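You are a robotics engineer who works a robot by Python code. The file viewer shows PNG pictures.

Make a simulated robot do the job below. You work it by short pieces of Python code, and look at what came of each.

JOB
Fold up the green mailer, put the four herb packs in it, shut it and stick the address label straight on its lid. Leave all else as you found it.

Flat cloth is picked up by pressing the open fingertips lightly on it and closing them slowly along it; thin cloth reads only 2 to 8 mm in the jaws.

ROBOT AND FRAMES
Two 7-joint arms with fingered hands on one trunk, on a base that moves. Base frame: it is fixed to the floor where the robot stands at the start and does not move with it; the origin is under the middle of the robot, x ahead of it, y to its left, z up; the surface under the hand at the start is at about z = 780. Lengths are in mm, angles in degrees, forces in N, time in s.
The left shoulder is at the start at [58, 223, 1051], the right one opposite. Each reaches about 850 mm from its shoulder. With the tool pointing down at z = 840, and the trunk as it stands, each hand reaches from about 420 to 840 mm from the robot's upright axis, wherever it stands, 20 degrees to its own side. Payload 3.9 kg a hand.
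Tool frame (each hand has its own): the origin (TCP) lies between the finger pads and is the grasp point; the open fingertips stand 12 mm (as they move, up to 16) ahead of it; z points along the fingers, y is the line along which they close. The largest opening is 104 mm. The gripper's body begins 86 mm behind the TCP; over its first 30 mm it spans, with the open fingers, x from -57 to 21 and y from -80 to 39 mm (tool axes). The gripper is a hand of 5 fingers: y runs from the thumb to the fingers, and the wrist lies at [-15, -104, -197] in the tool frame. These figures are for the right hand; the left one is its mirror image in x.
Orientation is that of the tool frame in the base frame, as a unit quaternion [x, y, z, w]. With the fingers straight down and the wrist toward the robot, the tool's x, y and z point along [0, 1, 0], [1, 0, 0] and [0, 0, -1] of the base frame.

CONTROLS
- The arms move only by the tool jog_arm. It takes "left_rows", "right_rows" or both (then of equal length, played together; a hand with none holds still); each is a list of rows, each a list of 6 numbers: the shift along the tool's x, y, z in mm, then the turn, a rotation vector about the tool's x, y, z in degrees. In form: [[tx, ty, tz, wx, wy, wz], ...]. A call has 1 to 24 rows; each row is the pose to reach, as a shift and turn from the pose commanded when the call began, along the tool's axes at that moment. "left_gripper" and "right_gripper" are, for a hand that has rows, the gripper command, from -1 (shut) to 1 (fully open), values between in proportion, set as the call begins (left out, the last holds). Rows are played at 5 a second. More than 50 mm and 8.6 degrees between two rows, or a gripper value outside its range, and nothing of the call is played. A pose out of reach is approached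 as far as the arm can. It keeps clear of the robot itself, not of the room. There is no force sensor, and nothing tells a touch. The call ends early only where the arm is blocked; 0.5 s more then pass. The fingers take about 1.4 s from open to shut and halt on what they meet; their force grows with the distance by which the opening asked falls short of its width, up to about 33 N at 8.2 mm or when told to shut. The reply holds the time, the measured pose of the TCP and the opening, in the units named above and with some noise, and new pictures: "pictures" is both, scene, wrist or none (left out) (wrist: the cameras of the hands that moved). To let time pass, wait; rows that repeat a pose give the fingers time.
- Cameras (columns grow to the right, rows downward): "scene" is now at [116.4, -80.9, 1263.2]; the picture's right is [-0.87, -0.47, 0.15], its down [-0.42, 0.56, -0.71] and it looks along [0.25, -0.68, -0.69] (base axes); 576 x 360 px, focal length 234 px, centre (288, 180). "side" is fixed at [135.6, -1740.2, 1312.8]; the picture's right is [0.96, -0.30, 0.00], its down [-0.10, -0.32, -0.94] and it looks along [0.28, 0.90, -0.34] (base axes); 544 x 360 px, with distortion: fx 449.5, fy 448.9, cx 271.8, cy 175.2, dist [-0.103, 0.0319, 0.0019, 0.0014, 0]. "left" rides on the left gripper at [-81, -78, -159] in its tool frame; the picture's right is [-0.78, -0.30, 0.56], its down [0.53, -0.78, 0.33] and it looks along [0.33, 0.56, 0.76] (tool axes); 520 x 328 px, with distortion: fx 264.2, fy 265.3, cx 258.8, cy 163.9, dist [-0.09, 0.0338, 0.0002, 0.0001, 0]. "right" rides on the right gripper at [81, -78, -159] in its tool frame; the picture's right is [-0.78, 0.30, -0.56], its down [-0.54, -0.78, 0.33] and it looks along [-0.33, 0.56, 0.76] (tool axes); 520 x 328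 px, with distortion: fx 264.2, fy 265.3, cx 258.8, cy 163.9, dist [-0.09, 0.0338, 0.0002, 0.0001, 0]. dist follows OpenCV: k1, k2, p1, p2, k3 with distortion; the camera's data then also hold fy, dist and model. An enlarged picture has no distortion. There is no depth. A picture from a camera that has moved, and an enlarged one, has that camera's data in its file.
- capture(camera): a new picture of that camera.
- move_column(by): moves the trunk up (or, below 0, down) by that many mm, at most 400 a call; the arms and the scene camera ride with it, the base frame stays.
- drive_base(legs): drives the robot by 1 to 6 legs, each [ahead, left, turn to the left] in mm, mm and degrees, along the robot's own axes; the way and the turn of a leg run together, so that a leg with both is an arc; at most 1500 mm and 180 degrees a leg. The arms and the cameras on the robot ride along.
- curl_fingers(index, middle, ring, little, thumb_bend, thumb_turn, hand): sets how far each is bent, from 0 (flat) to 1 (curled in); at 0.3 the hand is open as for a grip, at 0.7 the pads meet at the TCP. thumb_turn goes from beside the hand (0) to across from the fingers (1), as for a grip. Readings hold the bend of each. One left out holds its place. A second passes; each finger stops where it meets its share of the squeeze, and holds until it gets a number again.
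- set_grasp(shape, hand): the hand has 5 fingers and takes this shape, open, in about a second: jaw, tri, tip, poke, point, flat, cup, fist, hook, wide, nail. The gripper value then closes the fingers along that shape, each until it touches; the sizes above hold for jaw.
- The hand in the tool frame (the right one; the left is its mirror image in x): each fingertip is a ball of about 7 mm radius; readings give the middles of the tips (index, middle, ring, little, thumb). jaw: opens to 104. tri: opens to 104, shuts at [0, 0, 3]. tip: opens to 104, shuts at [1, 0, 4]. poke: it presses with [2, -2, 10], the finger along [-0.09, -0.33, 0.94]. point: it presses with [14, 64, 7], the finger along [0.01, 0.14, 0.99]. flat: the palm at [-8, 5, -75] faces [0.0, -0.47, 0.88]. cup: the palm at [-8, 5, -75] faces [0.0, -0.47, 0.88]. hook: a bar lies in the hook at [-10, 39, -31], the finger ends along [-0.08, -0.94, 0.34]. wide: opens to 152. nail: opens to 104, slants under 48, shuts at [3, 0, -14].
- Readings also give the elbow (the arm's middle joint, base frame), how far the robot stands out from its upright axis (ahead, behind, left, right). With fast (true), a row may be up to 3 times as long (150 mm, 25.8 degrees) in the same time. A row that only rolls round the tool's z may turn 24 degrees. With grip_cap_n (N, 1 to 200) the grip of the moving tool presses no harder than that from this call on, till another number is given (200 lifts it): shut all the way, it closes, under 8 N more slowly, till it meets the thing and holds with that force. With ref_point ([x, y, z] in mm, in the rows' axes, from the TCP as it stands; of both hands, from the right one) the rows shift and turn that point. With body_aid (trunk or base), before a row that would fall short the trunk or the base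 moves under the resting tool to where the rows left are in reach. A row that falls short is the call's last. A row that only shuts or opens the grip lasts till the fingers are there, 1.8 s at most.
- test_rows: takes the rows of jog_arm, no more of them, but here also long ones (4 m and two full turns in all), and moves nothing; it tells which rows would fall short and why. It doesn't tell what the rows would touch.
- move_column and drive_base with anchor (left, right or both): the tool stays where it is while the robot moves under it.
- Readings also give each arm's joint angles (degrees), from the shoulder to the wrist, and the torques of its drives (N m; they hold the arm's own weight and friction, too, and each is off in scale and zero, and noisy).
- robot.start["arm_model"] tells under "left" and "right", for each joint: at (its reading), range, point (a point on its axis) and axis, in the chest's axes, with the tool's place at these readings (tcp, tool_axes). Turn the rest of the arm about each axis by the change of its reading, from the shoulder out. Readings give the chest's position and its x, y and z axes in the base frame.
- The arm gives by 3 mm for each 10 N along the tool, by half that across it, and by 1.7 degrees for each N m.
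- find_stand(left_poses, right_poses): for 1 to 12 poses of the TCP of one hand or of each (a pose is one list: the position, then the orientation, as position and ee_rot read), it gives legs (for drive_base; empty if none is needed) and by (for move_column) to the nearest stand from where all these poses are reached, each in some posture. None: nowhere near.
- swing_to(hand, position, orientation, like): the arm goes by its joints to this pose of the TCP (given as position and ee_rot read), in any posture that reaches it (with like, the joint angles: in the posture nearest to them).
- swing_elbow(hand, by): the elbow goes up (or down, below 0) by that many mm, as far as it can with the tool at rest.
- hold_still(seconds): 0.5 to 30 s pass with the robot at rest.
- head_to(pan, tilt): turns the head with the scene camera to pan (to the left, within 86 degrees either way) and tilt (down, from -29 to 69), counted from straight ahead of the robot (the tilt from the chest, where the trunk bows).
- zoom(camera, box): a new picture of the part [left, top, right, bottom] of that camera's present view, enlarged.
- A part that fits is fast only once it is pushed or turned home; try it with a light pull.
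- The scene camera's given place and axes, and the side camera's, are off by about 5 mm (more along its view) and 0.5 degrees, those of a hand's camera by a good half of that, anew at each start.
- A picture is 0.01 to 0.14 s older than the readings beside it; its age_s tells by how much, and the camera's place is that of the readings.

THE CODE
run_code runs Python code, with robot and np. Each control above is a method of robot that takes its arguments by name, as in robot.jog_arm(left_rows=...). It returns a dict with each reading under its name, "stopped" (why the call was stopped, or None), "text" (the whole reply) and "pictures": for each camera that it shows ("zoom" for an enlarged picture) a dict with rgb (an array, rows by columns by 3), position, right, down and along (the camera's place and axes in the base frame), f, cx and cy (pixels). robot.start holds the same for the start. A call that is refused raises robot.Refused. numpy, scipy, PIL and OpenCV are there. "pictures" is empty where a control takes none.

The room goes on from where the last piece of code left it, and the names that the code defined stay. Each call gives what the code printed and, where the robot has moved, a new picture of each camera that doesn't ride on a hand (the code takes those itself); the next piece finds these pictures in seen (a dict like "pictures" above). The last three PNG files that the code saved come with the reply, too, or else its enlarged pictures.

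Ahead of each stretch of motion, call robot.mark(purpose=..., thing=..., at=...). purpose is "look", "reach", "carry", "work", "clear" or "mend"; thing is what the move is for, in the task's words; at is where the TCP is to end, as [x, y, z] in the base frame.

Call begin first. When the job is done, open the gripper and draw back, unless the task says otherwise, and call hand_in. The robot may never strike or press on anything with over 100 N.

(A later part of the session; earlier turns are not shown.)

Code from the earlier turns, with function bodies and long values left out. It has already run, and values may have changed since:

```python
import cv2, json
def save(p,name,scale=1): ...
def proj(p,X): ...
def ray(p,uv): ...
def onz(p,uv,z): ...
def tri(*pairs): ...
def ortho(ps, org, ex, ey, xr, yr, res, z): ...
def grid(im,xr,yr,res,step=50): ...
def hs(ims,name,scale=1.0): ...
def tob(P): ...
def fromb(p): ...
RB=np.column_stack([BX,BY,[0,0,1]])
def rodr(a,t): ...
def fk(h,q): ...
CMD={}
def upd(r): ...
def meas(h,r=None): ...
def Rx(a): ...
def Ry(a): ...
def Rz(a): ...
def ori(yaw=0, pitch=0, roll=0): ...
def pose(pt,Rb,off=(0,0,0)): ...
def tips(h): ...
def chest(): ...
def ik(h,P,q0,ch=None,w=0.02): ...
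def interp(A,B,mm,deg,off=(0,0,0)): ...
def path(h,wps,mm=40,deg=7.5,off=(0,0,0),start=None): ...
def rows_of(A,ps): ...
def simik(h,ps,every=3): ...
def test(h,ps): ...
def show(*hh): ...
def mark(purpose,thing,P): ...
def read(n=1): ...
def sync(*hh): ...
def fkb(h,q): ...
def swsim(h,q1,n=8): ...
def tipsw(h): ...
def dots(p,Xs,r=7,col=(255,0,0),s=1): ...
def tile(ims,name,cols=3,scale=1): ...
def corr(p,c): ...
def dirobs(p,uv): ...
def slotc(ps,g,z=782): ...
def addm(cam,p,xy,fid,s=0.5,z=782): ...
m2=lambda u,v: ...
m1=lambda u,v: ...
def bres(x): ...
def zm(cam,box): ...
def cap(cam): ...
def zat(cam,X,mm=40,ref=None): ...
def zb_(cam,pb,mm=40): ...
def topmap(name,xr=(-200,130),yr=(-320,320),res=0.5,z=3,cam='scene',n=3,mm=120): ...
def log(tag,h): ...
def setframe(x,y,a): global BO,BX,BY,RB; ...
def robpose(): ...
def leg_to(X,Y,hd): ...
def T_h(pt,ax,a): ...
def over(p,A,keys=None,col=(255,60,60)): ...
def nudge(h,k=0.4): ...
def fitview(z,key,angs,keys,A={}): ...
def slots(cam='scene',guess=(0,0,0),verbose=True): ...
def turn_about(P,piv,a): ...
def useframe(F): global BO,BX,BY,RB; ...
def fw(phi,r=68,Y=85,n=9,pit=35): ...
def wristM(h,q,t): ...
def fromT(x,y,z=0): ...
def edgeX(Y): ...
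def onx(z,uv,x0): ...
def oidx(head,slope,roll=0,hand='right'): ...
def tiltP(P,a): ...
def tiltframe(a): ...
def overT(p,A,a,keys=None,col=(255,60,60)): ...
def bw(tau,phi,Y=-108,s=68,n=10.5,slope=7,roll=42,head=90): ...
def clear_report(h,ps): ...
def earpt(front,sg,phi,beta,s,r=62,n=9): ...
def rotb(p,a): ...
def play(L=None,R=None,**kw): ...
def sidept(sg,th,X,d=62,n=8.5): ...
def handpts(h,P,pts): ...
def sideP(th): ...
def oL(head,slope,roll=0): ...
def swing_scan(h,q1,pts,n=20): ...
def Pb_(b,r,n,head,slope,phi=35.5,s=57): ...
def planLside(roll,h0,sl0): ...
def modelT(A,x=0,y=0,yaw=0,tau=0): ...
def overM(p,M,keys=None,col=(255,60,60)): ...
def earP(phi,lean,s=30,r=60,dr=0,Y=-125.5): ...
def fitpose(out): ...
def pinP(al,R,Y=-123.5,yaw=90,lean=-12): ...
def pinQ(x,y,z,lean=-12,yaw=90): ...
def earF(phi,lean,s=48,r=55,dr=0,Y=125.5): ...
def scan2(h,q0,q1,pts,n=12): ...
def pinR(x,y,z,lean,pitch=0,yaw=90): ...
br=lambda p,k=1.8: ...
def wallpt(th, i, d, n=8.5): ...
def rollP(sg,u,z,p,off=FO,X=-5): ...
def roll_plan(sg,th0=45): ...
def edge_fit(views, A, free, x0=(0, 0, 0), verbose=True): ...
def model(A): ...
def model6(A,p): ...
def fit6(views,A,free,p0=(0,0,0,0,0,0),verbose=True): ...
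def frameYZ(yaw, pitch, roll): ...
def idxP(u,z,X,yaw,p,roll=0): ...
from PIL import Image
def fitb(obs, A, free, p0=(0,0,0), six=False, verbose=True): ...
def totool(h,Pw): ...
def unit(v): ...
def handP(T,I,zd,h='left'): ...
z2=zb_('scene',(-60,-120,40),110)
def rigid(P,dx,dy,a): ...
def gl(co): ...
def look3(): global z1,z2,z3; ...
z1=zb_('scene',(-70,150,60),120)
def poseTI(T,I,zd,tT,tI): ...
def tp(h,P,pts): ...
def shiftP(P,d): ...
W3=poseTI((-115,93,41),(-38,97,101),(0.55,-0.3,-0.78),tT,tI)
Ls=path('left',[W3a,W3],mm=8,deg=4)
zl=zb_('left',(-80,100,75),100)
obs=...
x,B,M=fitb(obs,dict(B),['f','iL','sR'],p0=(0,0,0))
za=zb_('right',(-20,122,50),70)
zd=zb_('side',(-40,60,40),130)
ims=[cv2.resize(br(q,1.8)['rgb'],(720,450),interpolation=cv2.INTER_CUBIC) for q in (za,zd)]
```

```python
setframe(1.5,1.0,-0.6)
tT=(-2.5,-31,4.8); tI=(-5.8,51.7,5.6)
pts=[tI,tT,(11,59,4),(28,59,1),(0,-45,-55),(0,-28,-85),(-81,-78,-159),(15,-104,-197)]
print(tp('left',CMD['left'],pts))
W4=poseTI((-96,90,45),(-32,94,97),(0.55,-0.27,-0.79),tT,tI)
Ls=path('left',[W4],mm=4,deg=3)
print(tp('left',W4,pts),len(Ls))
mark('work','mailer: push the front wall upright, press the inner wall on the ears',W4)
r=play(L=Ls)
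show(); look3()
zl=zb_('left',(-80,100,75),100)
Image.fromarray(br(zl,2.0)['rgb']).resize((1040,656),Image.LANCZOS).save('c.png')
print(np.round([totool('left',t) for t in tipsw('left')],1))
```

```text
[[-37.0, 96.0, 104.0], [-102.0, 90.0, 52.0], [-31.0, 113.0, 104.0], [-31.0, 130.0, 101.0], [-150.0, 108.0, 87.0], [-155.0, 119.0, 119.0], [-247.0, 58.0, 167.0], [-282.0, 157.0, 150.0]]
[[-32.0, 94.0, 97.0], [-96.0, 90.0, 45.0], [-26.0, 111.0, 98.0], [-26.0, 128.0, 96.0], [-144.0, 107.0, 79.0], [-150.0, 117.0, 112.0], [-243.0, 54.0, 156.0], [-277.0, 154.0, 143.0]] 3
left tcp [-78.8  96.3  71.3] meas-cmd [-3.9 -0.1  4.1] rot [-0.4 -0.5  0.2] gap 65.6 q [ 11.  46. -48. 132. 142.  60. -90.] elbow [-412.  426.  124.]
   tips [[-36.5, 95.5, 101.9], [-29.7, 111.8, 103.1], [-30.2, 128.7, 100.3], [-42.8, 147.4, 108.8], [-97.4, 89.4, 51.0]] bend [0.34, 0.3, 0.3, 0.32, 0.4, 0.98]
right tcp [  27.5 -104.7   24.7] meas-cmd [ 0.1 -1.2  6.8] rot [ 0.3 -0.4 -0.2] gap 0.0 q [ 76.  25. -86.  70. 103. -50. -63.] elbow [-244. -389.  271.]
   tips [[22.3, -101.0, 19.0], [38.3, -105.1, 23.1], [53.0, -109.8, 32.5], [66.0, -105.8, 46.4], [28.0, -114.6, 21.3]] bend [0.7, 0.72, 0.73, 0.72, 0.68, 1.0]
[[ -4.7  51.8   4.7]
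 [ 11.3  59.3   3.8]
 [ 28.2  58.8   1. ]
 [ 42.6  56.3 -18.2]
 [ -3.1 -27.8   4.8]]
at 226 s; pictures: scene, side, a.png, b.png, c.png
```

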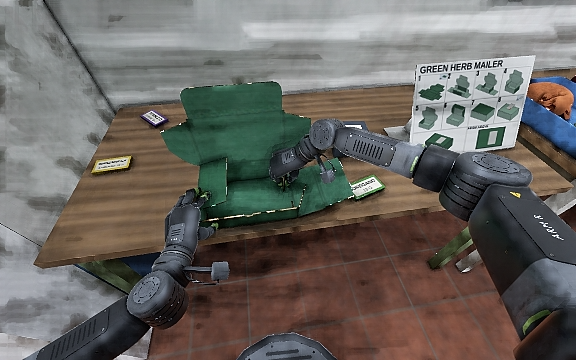

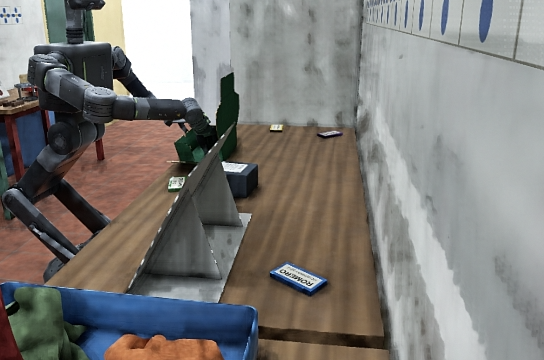

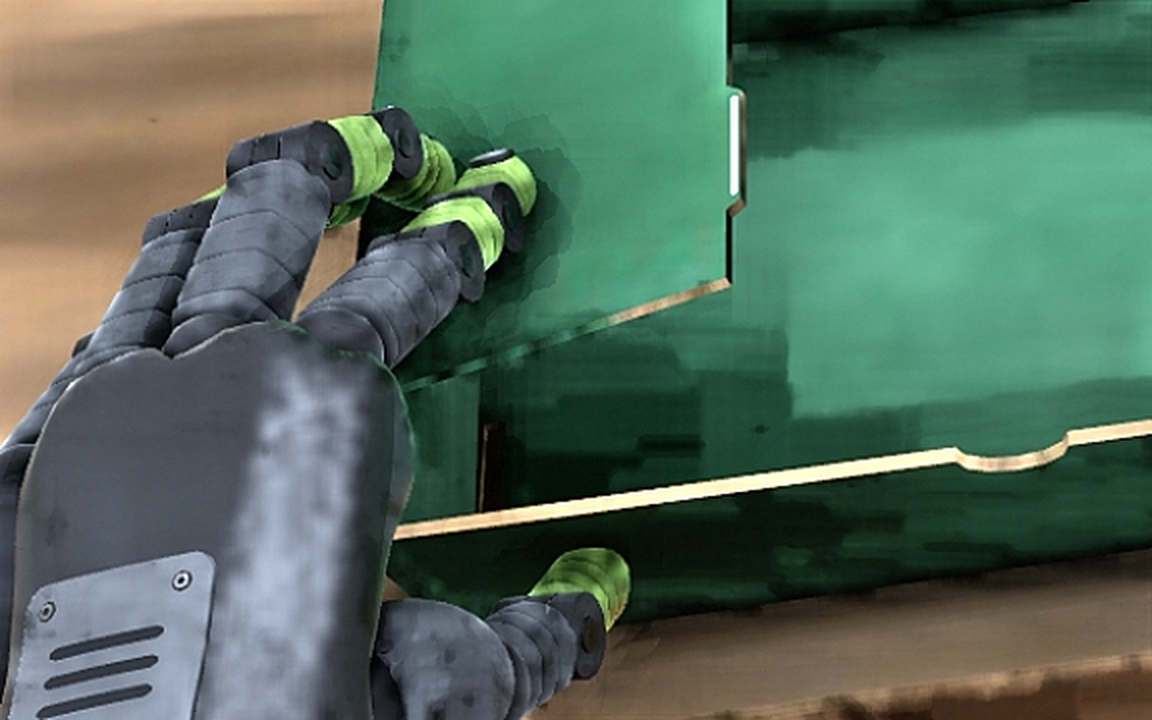

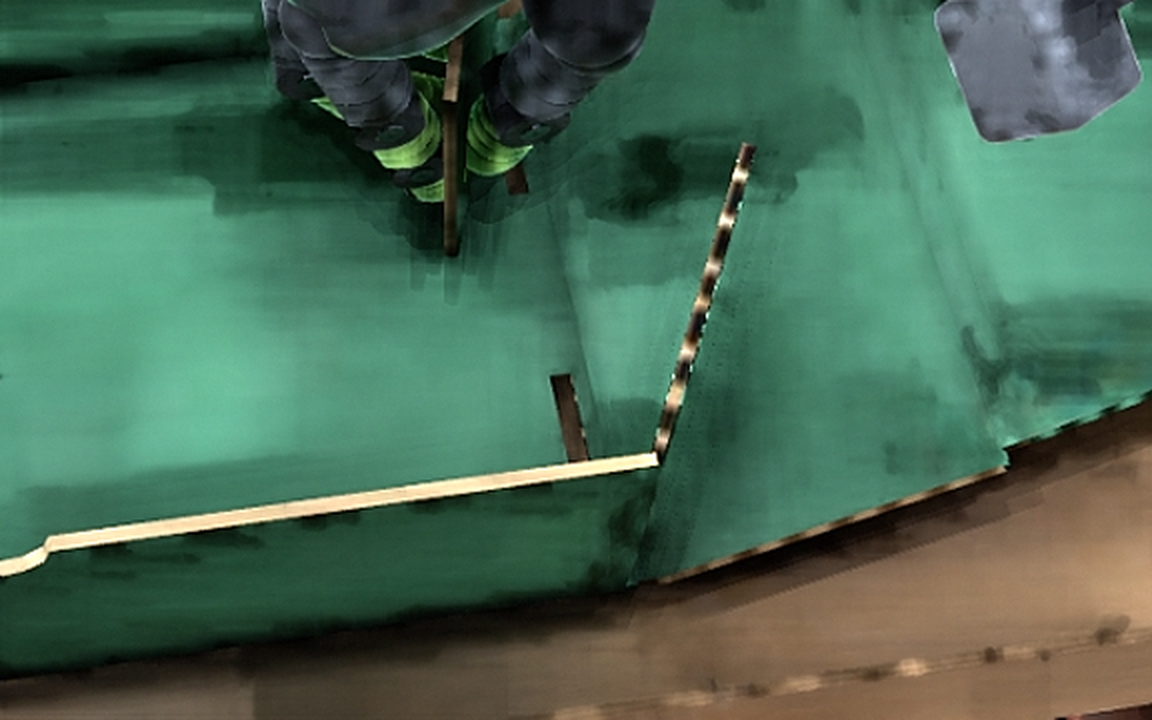

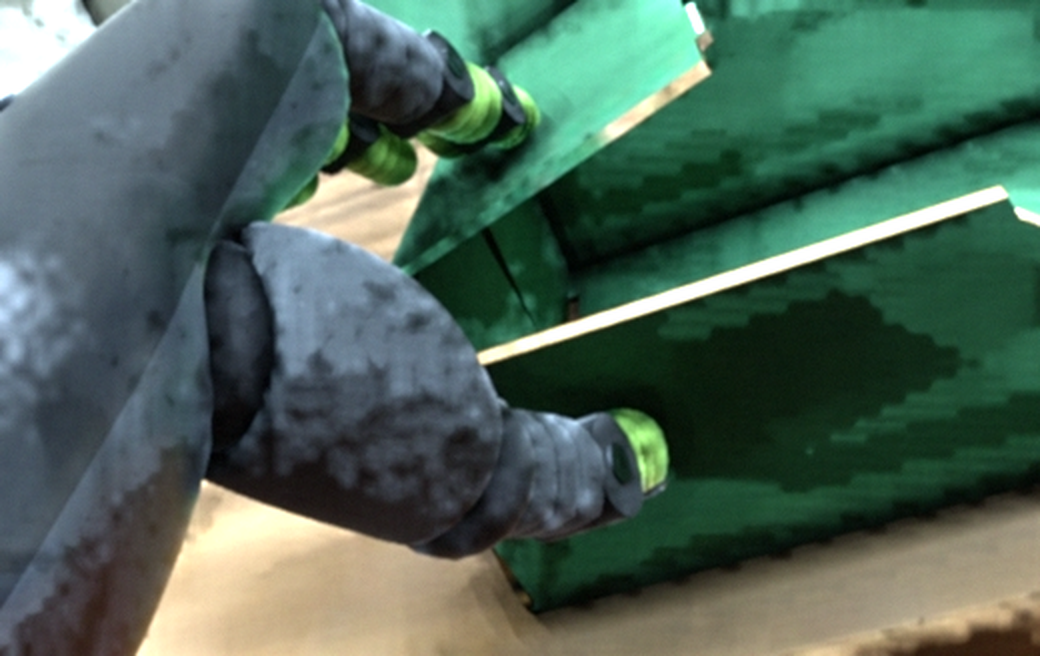

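```python
obs=[(z2,'slot',8,(518,193)),(z2,'slot',9,(560,375)),(z2,'f',1,(657,457)),(z2,'sR',3,(1005,468)),(z2,'sR',0,(634,583)),
     (z1,'slot',3,(492,424)),(z1,'iL',11,(728,284)),(zl,'iL',11,(707,68)),(zl,'f',3,(535,610))]
x,B,M=fitb(obs,dict(B),['f','iL','sR'],p0=(0,0,0))
setframe(*x[:3]); show()
tT=(-3.1,-27.8,4.8); tI=(-5,50,5.5)
pts=[tI,tT,(11,59,4),(28,59,1),(0,-45,-55),(0,-28,-85),(-81,-78,-159),(15,-104,-197)]
print(tp('left',CMD['left'],pts), [np.round(wallpt(90,i,25),1).tolist() for i in (45,50,55,60,70)])
```

```text
pose [ 2.5 -0.1 -1. ] {'f': np.float64(74.6), 'iL': np.float64(75.2), 'sR': np.float64(18.2)}
res [[-0.4, -0.5], [-0.5, 0.0], [-0.0, 0.0], [-0.4, 0.1], [0.0, 1.0], [0.2, 0.3], [1.1, -0.4], [-0.3, -0.1], [0.4, -0.1]]
left tcp [-83.   94.9  71.3] meas-cmd [-3.9 -0.2  4.1] rot [-0.3 -0.5  0.2] gap 65.6 q [ 11.  46. -48. 132. 142.  60. -90.] elbow [-422.  419.  124.]
   tips [[-40.7, 94.9, 101.9], [-34.2, 111.3, 103.1], [-35.0, 128.2, 100.3], [-47.9, 146.7, 108.8], [-101.5, 87.7, 51.0]] bend [0.34, 0.3, 0.3, 0.32, 0.4, 0.98]
right tcp [  26.9 -104.1   24.7] meas-cmd [ 0.2 -1.2  6.8] rot [ 0.3 -0.4 -0.2] gap 0.0 q [ 76.  25. -86.  70. 103. -50. -63.] elbow [-240. -393.  271.]
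   tips [[21.7, -100.6, 19.0], [37.7, -104.4, 23.1], [52.6, -108.8, 32.5], [65.5, -104.5, 46.4], [27.6, -114.0, 21.3]] bend [0.7, 0.72, 0.73, 0.72, 0.68, 1.0]
[[-37.0, 94.0, 96.0], [-98.0, 88.0, 47.0], [-30.0, 111.0, 98.0], [-31.0, 128.0, 96.0], [-149.0, 104.0, 79.0], [-154.0, 114.0, 112.0], [-246.0, 50.0, 156.0], [-282.0, 149.0, 143.0]] [[14.3, 113.2], [16.6, 111.9], [18.8, 110.5], [20.9, 108.9], [24.6, 105.3]]
at 226 s; pictures: none, as the robot has not moved
```

```python
W5=poseTI((-101,90,52),(-41,104,113),(0.55,-0.33,-0.77),tT,tI)
Ls=path('left',[W5],mm=8,deg=4)
print(tp('left',W5,pts),len(Ls))
mark('work','mailer: push the front wall upright',W5)
r=play(L=Ls,grip_cap_n=10)
show()
print(np.round([totool('left',t) for t in tipsw('left')],1))
look3()
zl=zb_('left',(-80,100,75),100)
Image.fromarray(br(zl,2.0)['rgb']).resize((1040,656),Image.LANCZOS).save('c.png')
```

```text
[[-41.0, 104.0, 113.0], [-95.0, 91.0, 58.0], [-34.0, 121.0, 115.0], [-35.0, 138.0, 111.0], [-149.0, 109.0, 83.0], [-159.0, 121.0, 113.0], [-255.0, 58.0, 152.0], [-291.0, 155.0, 125.0]] 3
left tcp [-79.4 100.7  81. ] meas-cmd [-0.5 -0.2  1.3] rot [ 0.1  0.1 -0.2] gap 61.7 q [  6.  45. -46. 130. 130.  56. -79.] elbow [-436.  418.  121.]
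   tips [[-41.4, 103.7, 115.1], [-34.7, 121.1, 116.3], [-35.4, 137.6, 112.0], [-49.6, 156.4, 117.4], [-94.3, 91.1, 60.0]] bend [0.35, 0.3, 0.3, 0.32, 0.39, 0.98]
right tcp [  27.1 -104.    24.6] meas-cmd [ 0.3 -1.1  6.7] rot [ 0.4 -0.3 -0.3] gap 0.0 q [ 77.  25. -86.  70. 103. -50. -63.] elbow [-238. -392.  271.]
   tips [[21.9, -100.5, 19.0], [37.9, -104.3, 23.0], [53.3, -108.7, 30.8], [65.7, -104.6, 46.2], [26.0, -114.8, 21.7]] bend [0.7, 0.72, 0.73, 0.72, 0.68, 1.0]
[[ -5.2  50.6   5. ]
 [ 11.3  59.3   3.8]
 [ 28.2  58.8   1. ]
 [ 42.6  56.3 -18.2]
 [ -3.3 -26.7   5.4]]
at 227 s; pictures: scene, side, a.png, b.png, c.png
```

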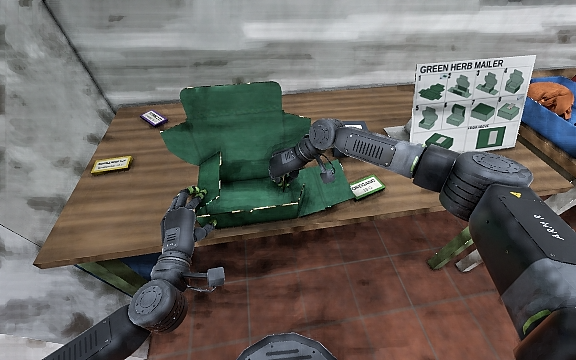

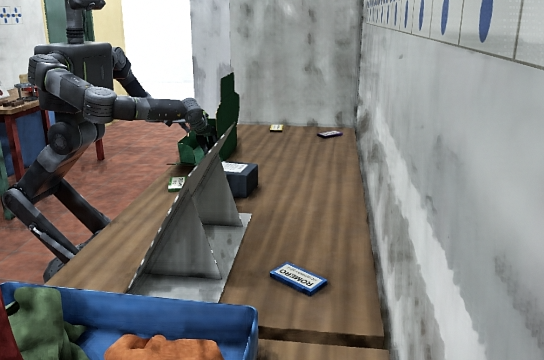

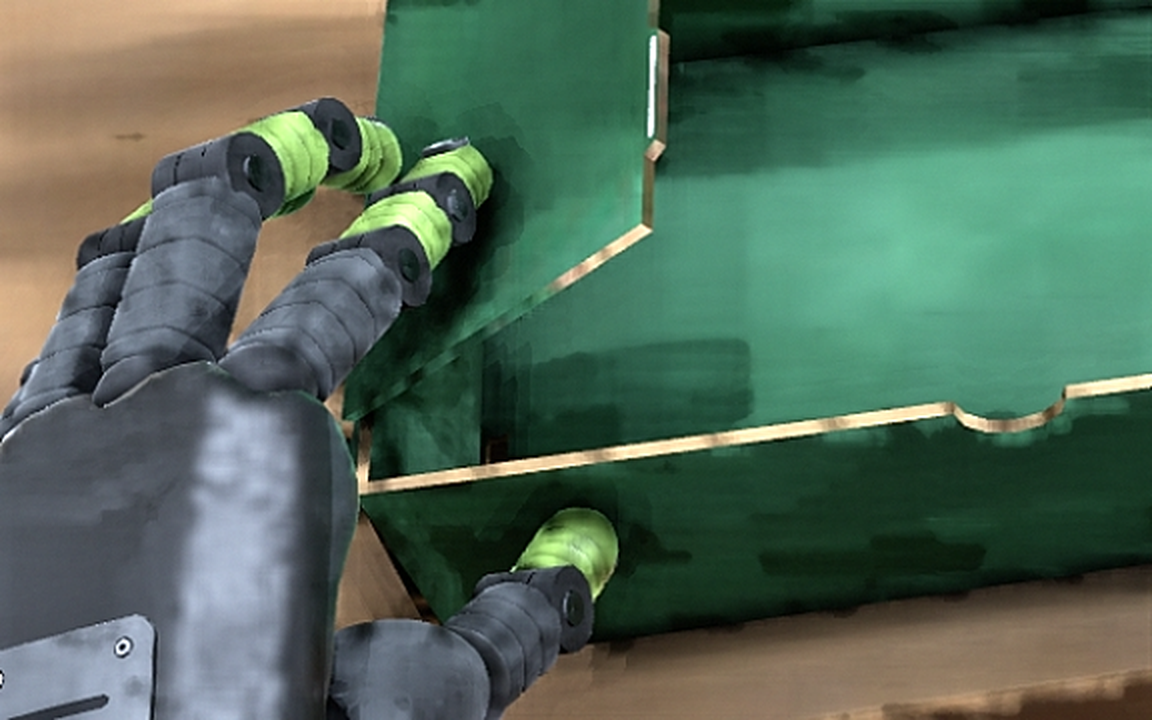

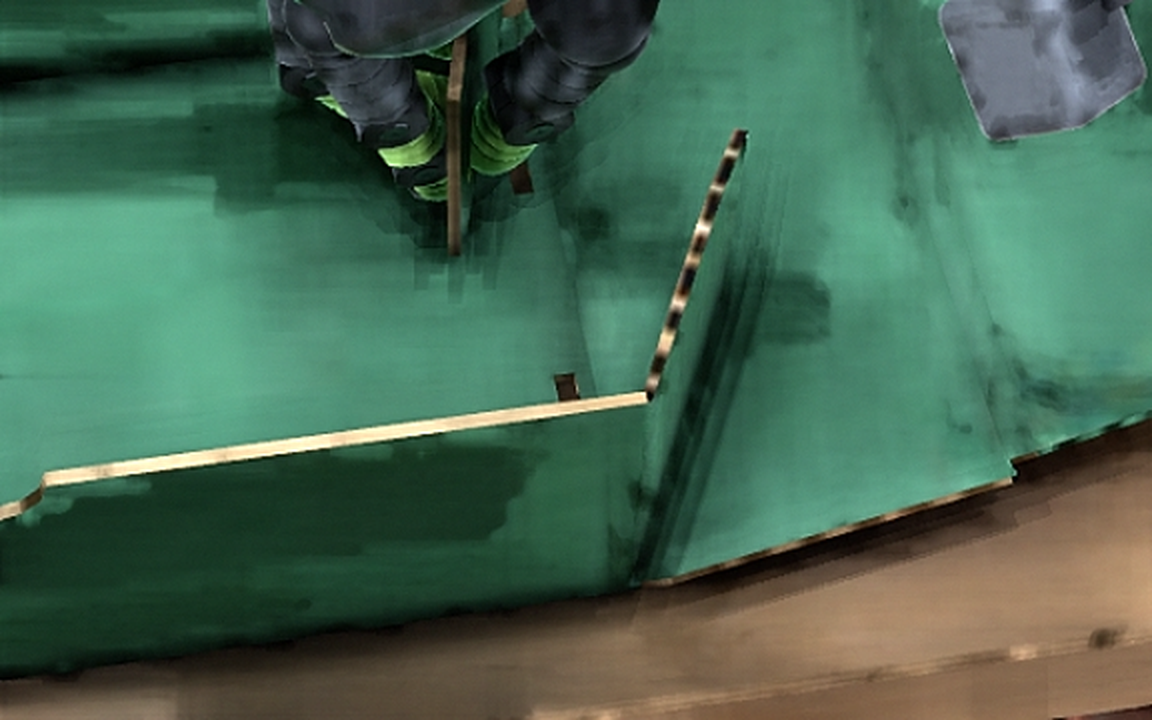

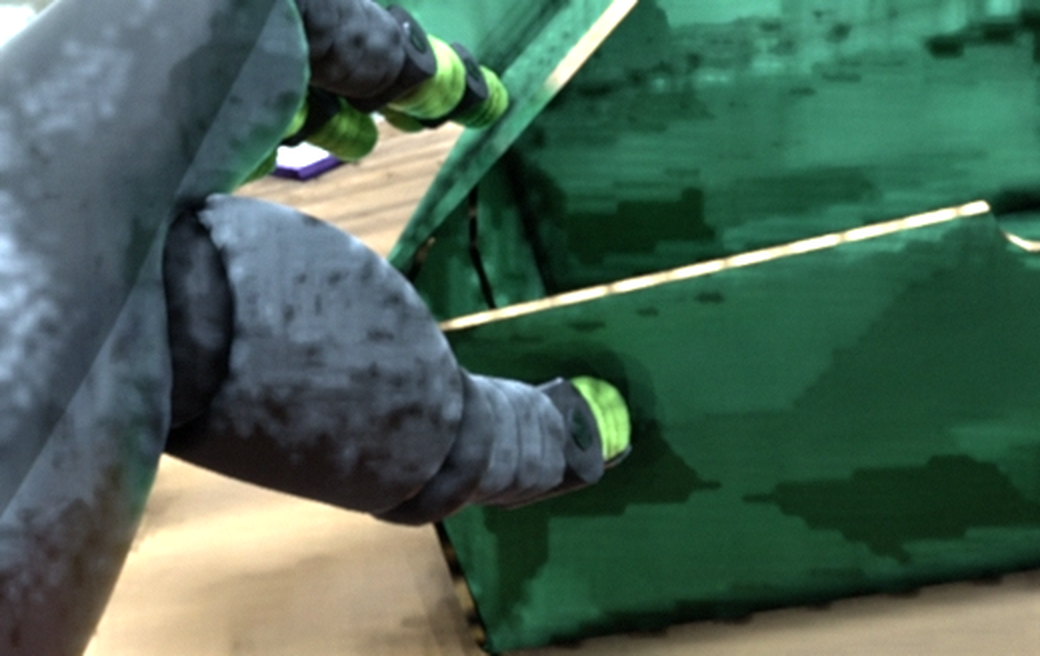

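```python
tT=(-3.3,-26.7,5.4); tI=(-5.2,50.6,5.0)
pts=[tI,tT,(11,59,4),(28,59,1),(0,-45,-55),(0,-28,-85),(-81,-78,-159),(15,-104,-197)]
Wa=poseTI((-87,91,52),(-41,104,112),(0.6,-0.3,-0.74),tT,tI)
Wb=poseTI((-86,90,40),(-40,96,101),(0.6,-0.2,-0.77),tT,tI)
Wc=poseTI((-86,89,28),(-39,92,87),(0.6,-0.1,-0.8),tT,tI)
Ls=path('left',[Wa,Wb,Wc],mm=6,deg=4)
for P_ in (Wa,Wb,Wc): print(tp('left',P_,pts))
print(len(Ls)); simik('left',Ls,3)
```

```text
[[-41.0, 104.0, 112.0], [-87.0, 91.0, 52.0], [-35.0, 121.0, 114.0], [-36.0, 138.0, 110.0], [-146.0, 107.0, 70.0], [-159.0, 118.0, 100.0], [-256.0, 51.0, 127.0], [-292.0, 147.0, 98.0]]
[[-40.0, 96.0, 101.0], [-86.0, 90.0, 39.0], [-34.0, 113.0, 105.0], [-35.0, 130.0, 104.0], [-145.0, 103.0, 60.0], [-158.0, 110.0, 91.0], [-254.0, 40.0, 110.0], [-292.0, 138.0, 93.0]]
[[-39.0, 92.0, 87.0], [-87.0, 89.0, 27.0], [-34.0, 109.0, 92.0], [-36.0, 126.0, 92.0], [-146.0, 97.0, 50.0], [-158.0, 100.0, 81.0], [-250.0, 24.0, 97.0], [-293.0, 121.0, 90.0]]
7
0 [  5.  43. -47. 127. 124.  55. -76.] 0.0 elbow [-445.  413.  112.] wrist [-292.  151.  112.]
3 [  6.  41. -49. 123. 118.  57. -80.] 0.0 elbow [-443.  400.  102.] wrist [-292.  138.   93.]
6 [  7.  38. -51. 122. 119.  61. -88.] 0.0 elbow [-440.  386.   92.] wrist [-293.  121.   90.]
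at 227 s; pictures: none, as the robot has not moved
```

```python
mark('work','mailer: fold the left inner wall over the ears',Wc)
r=play(L=Ls)
show()
print(np.round([totool('left',t) for t in tipsw('left')],1))
look3()
zl=zb_('left',(-70,100,75),100)
Image.fromarray(br(zl,2.0)['rgb']).resize((1040,656),Image.LANCZOS).save('c.png')
```

```text
left tcp [-75.9  94.2  54.7] meas-cmd [-1.4 -0.2  4.4] rot [-0.4 -0.8 -0. ] gap 63.2 q [  6.  38. -50. 123. 118.  60. -88.] elbow [-443.  385.   96.]
   tips [[-39.5, 92.4, 94.0], [-35.9, 109.1, 97.6], [-37.8, 126.2, 97.0], [-54.0, 142.1, 105.1], [-89.0, 88.0, 32.3]] bend [0.34, 0.3, 0.3, 0.32, 0.44, 0.98]
right tcp [  27.  -104.4   24.6] meas-cmd [ 0.2 -1.5  6.7] rot [ 0.3 -0.3 -0.2] gap 0.0 q [ 77.  25. -86.  70. 103. -50. -63.] elbow [-239. -391.  269.]
   tips [[21.7, -100.9, 19.0], [37.7, -104.7, 23.0], [53.1, -109.0, 30.8], [65.5, -104.9, 46.2], [25.8, -115.2, 21.7]] bend [0.7, 0.72, 0.73, 0.72, 0.68, 1.0]
[[ -5.   53.1   4.8]
 [ 11.3  59.3   3.8]
 [ 28.2  58.8   1. ]
 [ 42.6  56.3 -18.2]
 [ -4.1 -26.1   4. ]]
at 229 s; pictures: scene, side, a.png, b.png, c.png
```

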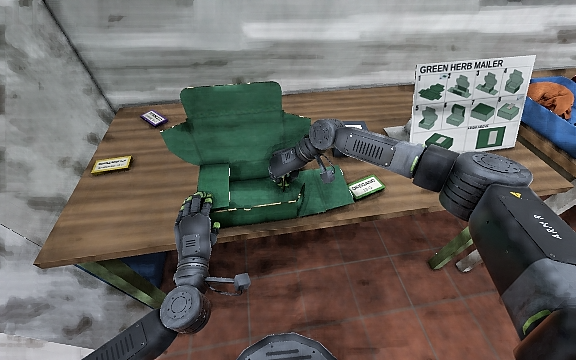

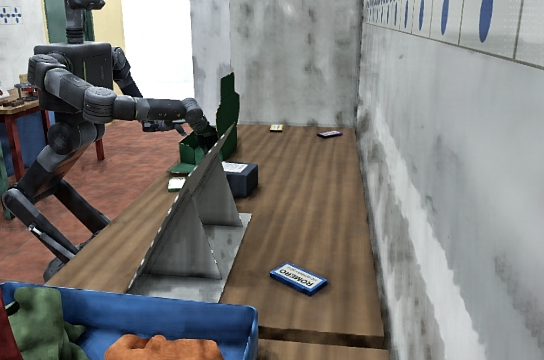

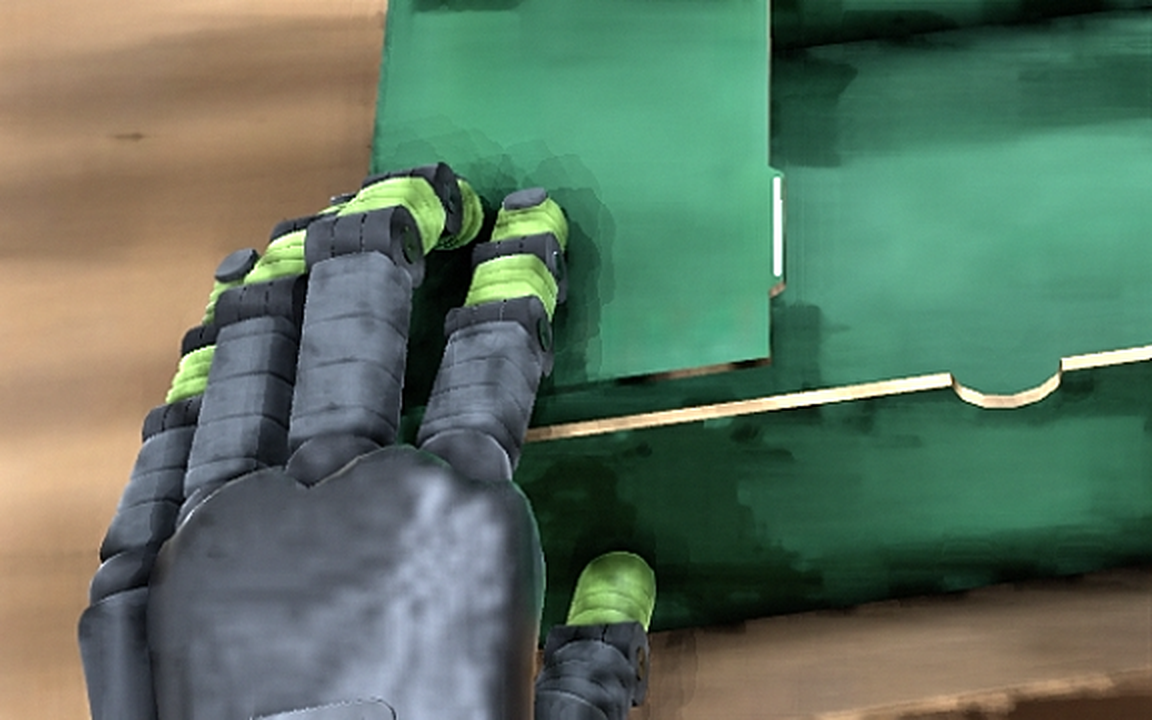

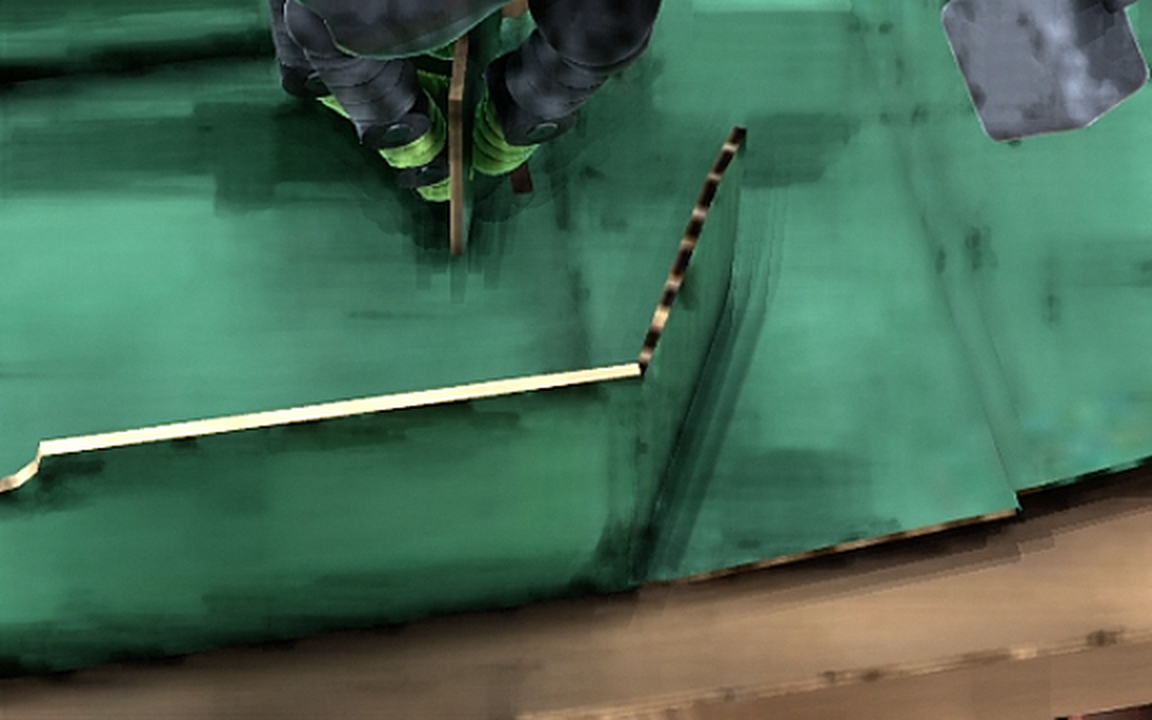

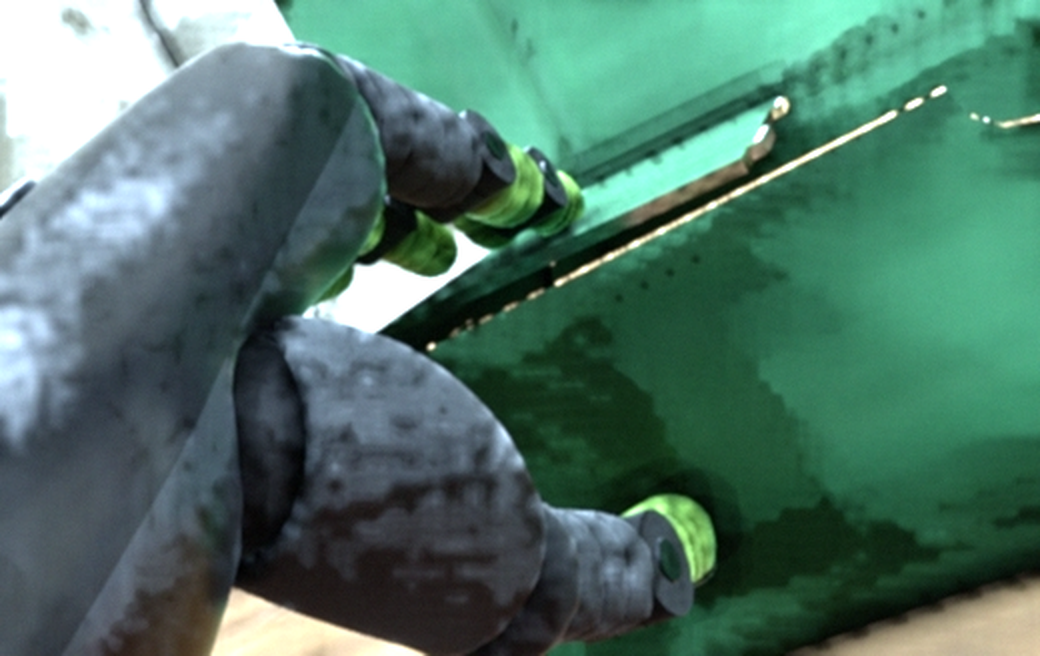

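```python
def wall_poly(th,i,ths=None):
    ths=i/2 if ths is None else ths
    p0=np.array([0,1.5]); a=np.radians(th); p1=p0+81.5*np.array([-np.cos(a),np.sin(a)])
    a2=np.radians(th+ths); p2=p1+7*np.array([-np.cos(a2),np.sin(a2)])
    a3=np.radians(th+i); p3=p2+79*np.array([-np.cos(a3),np.sin(a3)])
    return np.array([p0,p1,p2,p3])
def dpoly(q,P_):
    d=1e9
    for a,b in zip(P_[:-1],P_[1:]):
        t=np.clip(np.dot(q-a,b-a)/np.dot(b-a,b-a),0,1); d=min(d,np.linalg.norm(q-a-t*(b-a)))
    return d
def Raer(az,el,xe,h='left'):
    """tool y at azimuth az, elevation el; xe = elevation (deg) of tool x"""
    y=np.array([np.cos(np.radians(az))*np.cos(np.radians(el)),np.sin(np.radians(az))*np.cos(np.radians(el)),np.sin(np.radians(el))])
    x0=unit(np.cross(y,[0,0,-1.0])); z0=np.cross(x0,y)
    s=np.sin(np.radians(xe))/(-z0[2]); x_=x0*np.sqrt(1-s*s)-z0*s
    return np.array([x_,y,np.cross(x_,y)]).T
print(np.round(RB.T@CMD['left'][1],3))
def rep(P_,h_,i,pts=None):
    pts=[(-6,h_,3.5),(11,h_,4),(28,h_,1),(42,h_-2,-18),(0,-h_-1,2.5)]
    Q=np.array(tp('left',P_,pts)); W=wall_poly(90,i)
    return Q.astype(int).tolist(),[round(dpoly(np.array([128-q[1],q[2]]),W)-8.5) for q in Q]
I0=(-39,91,78)
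G1=pose(I0,Raer(4,46,14),(-5,51,5))
print('G1',tp('left',G1,[(-5,51,5),(11,59,4),(28,59,1),(-4,-26,4),(15,-104,-197)]))
ways=[pose(I0,Raer(a,e,xe),(-6,51,3.5)) for a,e,xe in [(-3,30,20),(-25,28,20),(-50,28,15),(-70,28,8),(-88,30,2)]]
for P_ in ways: print(rep(P_,51,112), tp('left',P_,[(15,-104,-197),(-81,-78,-159)]))
Ls=path('left',[G1]+ways,mm=20,deg=7)
print(len(Ls)); simik('left',Ls,2)
```

```text
[[ 0.032  0.628  0.778]
 [ 0.994  0.064 -0.093]
 [-0.108  0.776 -0.622]]
G1 [[-39.0, 91.0, 78.0], [-39.0, 106.0, 88.0], [-46.0, 120.0, 94.0], [-93.0, 88.0, 24.0], [-284.0, 22.0, 103.0]]
([[-39, 91, 78], [-41, 107, 83], [-45, 122, 92], [-58, 128, 111], [-129, 101, 29]], [-5, -6, -3, 16, 18]) [[-272.0, 43.0, 167.0], [-217.0, -33.0, 117.0]]
([[-39, 91, 78], [-35, 107, 83], [-33, 122, 92], [-42, 132, 111], [-121, 135, 33]], [-5, -6, -3, 18, -2]) [[-270.0, 134.0, 176.0], [-249.0, 43.0, 124.0]]
([[-39, 91, 78], [-28, 103, 82], [-18, 116, 89], [-20, 130, 108], [-94, 165, 32]], [-5, -6, -4, 14, 28]) [[-216.0, 242.0, 180.0], [-244.0, 150.0, 135.0]]
([[-39, 91, 78], [-24, 98, 80], [-9, 106, 85], [-3, 120, 102], [-65, 179, 31]], [-5, -6, -4, 7, 42]) [[-128.0, 305.0, 183.0], [-195.0, 230.0, 149.0]]
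([[-39, 91, 78], [-22, 92, 78], [-5, 94, 81], [8, 106, 97], [-36, 181, 28]], [-5, -5, -3, 7, 44]) [[-34.0, 326.0, 175.0], [-127.0, 279.0, 151.0]]
25
0 [  7.  34. -51. 122. 120.  66. -96.] 0.0 elbow [-440.  367.   79.] wrist [-294.  102.   95.]
2 [   9.   26.  -52.  120.  118.   76. -109.] 0.0 elbow [-434.  326.   60.] wrist [-292.   62.  102.]
4 [  11.   19.  -53.  115.  114.   84. -119.] 0.0 elbow [-425.  284.   47.] wrist [-284.   22.  103.]
6 [  13.   20.  -50.  123.  128.   87. -132.] 0.0 elbow [-415.  290.   51.] wrist [-278.   37.  146.]
8 [  14.   24.  -47.  128.  141.   85. -140.] 0.0 elbow [-408.  315.   61.] wrist [-275.   66.  169.]
10 [  13.   34.  -45.  132.  152.   75. -140.] 0.0 elbow [-410.  368.   86.] wrist [-274.  112.  173.]
12 [  18.   48.  -48.  133.  164.   63. -135.] 0.0 elbow [-395.  428.  139.] wrist [-263.  157.  177.]
14 [  55.   65.  -88.  131.  164.   49. -110.] 0.0 elbow [-338.  478.  261.] wrist [-243.  202.  179.]
16 [  62.   70.  -93.  126.  164.   28. -108.] 0.0 elbow [-350.  492.  289.] wrist [-217.  242.  180.]
18 [  73.   71. -101.  117.  164.    7. -105.] 0.0 elbow [-345.  494.  311.] wrist [-175.  278.  183.]
20 [  77.   69. -103.  106.  164.  -15. -104.] 0.0 elbow [-331.  488.  315.] wrist [-128.  305.  183.]
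22 [  78.   64. -102.   95.  164.  -32. -105.] 0.0 elbow [-308.  473.  311.] wrist [-82. 320. 180.]
24 [  78.   58. -100.   82.  164.  -50. -106.] 0.0 elbow [-279.  451.  302.] wrist [-34. 327. 175.]
at 229 s; pictures: none, as the robot has not moved
```

```python
I0=(-39,91,78)
tI=(-5.5,50,5)
G1=pose(I0,Raer(5,48,3),tI); G2=pose(I0,Raer(2,31,5),tI)
print('G1',tp('left',G1,[tI,(11,59,4),(28,59,1),(-4,-26,4),(15,-104,-197)]))
print('G2',tp('left',G2,[tI,(11,59,4),(28,59,1),(-4,-26,4),(0,-52,3),(15,-104,-197)]))
ways=[pose(I0,Raer(a,e,xe),tI) for a,e,xe in [(-25,30,0),(-50,31,-3),(-70,32,-2),(-88,33,0)]]
for P_ in ways: print(tp('left',P_,[(11,82,-10),(28,82,-12),(0,-52,3),(15,-104,-197),(-81,-78,-159)]))
Ls=path('left',[G1,G2]+ways,mm=20,deg=7)
print(len(Ls)); simik('left',Ls,2)
test('left',Ls)
```

```text
G1 [[-39.0, 91.0, 78.0], [-36.0, 108.0, 86.0], [-41.0, 124.0, 89.0], [-91.0, 88.0, 22.0], [-292.0, 73.0, 99.0]]
G2 [[-39.0, 91.0, 78.0], [-33.0, 108.0, 85.0], [-36.0, 124.0, 89.0], [-105.0, 90.0, 40.0], [-128.0, 93.0, 28.0], [-275.0, 83.0, 173.0]]
[[-14.0, 97.0, 107.0], [-7.0, 113.0, 109.0], [-118.0, 134.0, 29.0], [-243.0, 209.0, 176.0], [-246.0, 104.0, 156.0]]
[[-13.0, 87.0, 106.0], [0.0, 98.0, 107.0], [-91.0, 162.0, 27.0], [-165.0, 292.0, 170.0], [-215.0, 199.0, 156.0]]
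[[-16.0, 78.0, 107.0], [-0.0, 85.0, 108.0], [-64.0, 175.0, 25.0], [-93.0, 324.0, 167.0], [-171.0, 253.0, 152.0]]
[[-22.0, 73.0, 108.0], [-5.0, 75.0, 110.0], [-37.0, 178.0, 24.0], [-27.0, 331.0, 164.0], [-121.0, 285.0, 146.0]]
21
0 [  7.  35. -51. 122. 120.  65. -95.] 0.0 elbow [-440.  370.   81.] wrist [-294.  105.   94.]
2 [   8.   28.  -52.  121.  120.   73. -105.] 0.0 elbow [-436.  338.   65.] wrist [-293.   74.   99.]
4 [  12.   29.  -49.  128.  138.   79. -118.] 0.0 elbow [-418.  339.   68.] wrist [-284.   80.  149.]
6 [  13.   34.  -45.  132.  153.   76. -123.] 0.0 elbow [-408.  365.   85.] wrist [-274.  109.  174.]
8 [  26.   53.  -57.  133.  164.   64. -110.] 0.1 elbow [-373.  442.  166.] wrist [-263.  160.  176.]
10 [ 51.  66. -85. 130. 164.  46. -93.] 0.0 elbow [-347.  481.  258.] wrist [-243.  209.  176.]
12 [ 57.  71. -87. 123. 164.  21. -93.] 0.0 elbow [-358.  494.  283.] wrist [-208.  255.  174.]
14 [ 60.  71. -88. 113. 164.  -2. -94.] 0.0 elbow [-356.  495.  292.] wrist [-165.  293.  170.]
16 [ 64.  68. -88. 102. 162. -22. -95.] 0.0 elbow [-338.  486.  289.] wrist [-118.  316.  168.]
18 [ 66.  63. -88.  90. 160. -40. -98.] 0.0 elbow [-313.  470.  282.] wrist [-71. 328. 165.]
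20 [  68.   56.  -87.   78.  159.  -56. -102.] 0.0 elbow [-284.  447.  275.] wrist [-27. 331. 163.]
left every row is in reach
left fingertips at the last pose, as now bent (base frame): [[409.0, 77.0, 860.0], [423.0, 67.0, 864.0], [439.0, 62.0, 867.0], [458.0, 68.0, 881.0], [436.0, 139.0, 818.0]]
at 229 s; pictures: scene, side
```

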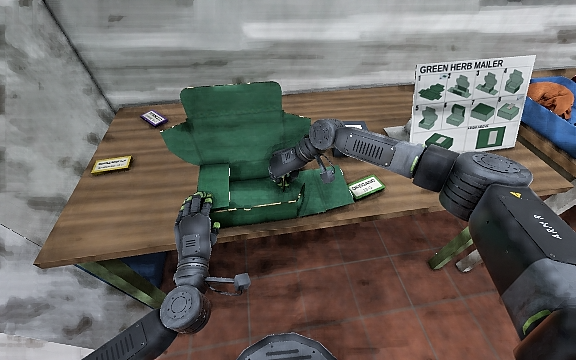

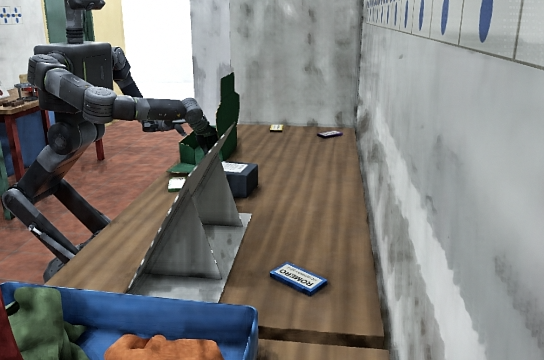

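```python
mark('work','mailer: roll the left inner wall in',G1)
r=play(L=path('left',[G1],mm=5,deg=5))
show()
print(np.round([totool('left',t) for t in tipsw('left')],1))
look3()
zr=zb_('right',(0,80,60),90)
Image.fromarray(br(zr,2.0)['rgb']).resize((1040,656),Image.LANCZOS).save('c.png')
```

```text
left tcp [-77.4  89.9  49.1] meas-cmd [-0.6 -2.9  4.6] rot [-0.2 -0.8 -0. ] gap 63.4 q [   8.   29.  -52.  121.  119.   73. -104.] elbow [-436.  337.   68.]
   tips [[-38.3, 88.9, 85.6], [-37.3, 105.2, 91.7], [-41.6, 121.3, 95.9], [-60.1, 132.9, 105.4], [-89.8, 85.2, 27.0]] bend [0.34, 0.3, 0.29, 0.32, 0.44, 0.98]
right tcp [  27.1 -104.3   24.6] meas-cmd [ 0.4 -1.4  6.7] rot [ 0.4 -0.3 -0.2] gap 0.0 q [ 77.  25. -86.  70. 103. -50. -63.] elbow [-239. -391.  269.]
   tips [[21.9, -100.8, 19.0], [37.9, -104.6, 23.0], [52.5, -108.7, 31.4], [65.7, -104.8, 46.2], [26.0, -115.1, 21.7]] bend [0.7, 0.72, 0.73, 0.72, 0.68, 1.0]
[[ -5.   53.1   4.8]
 [ 11.3  59.3   3.8]
 [ 28.   60.6   0.1]
 [ 42.6  56.3 -18.2]
 [ -3.9 -25.    4.7]]
at 230 s; pictures: scene, side, a.png, b.png, c.png
```

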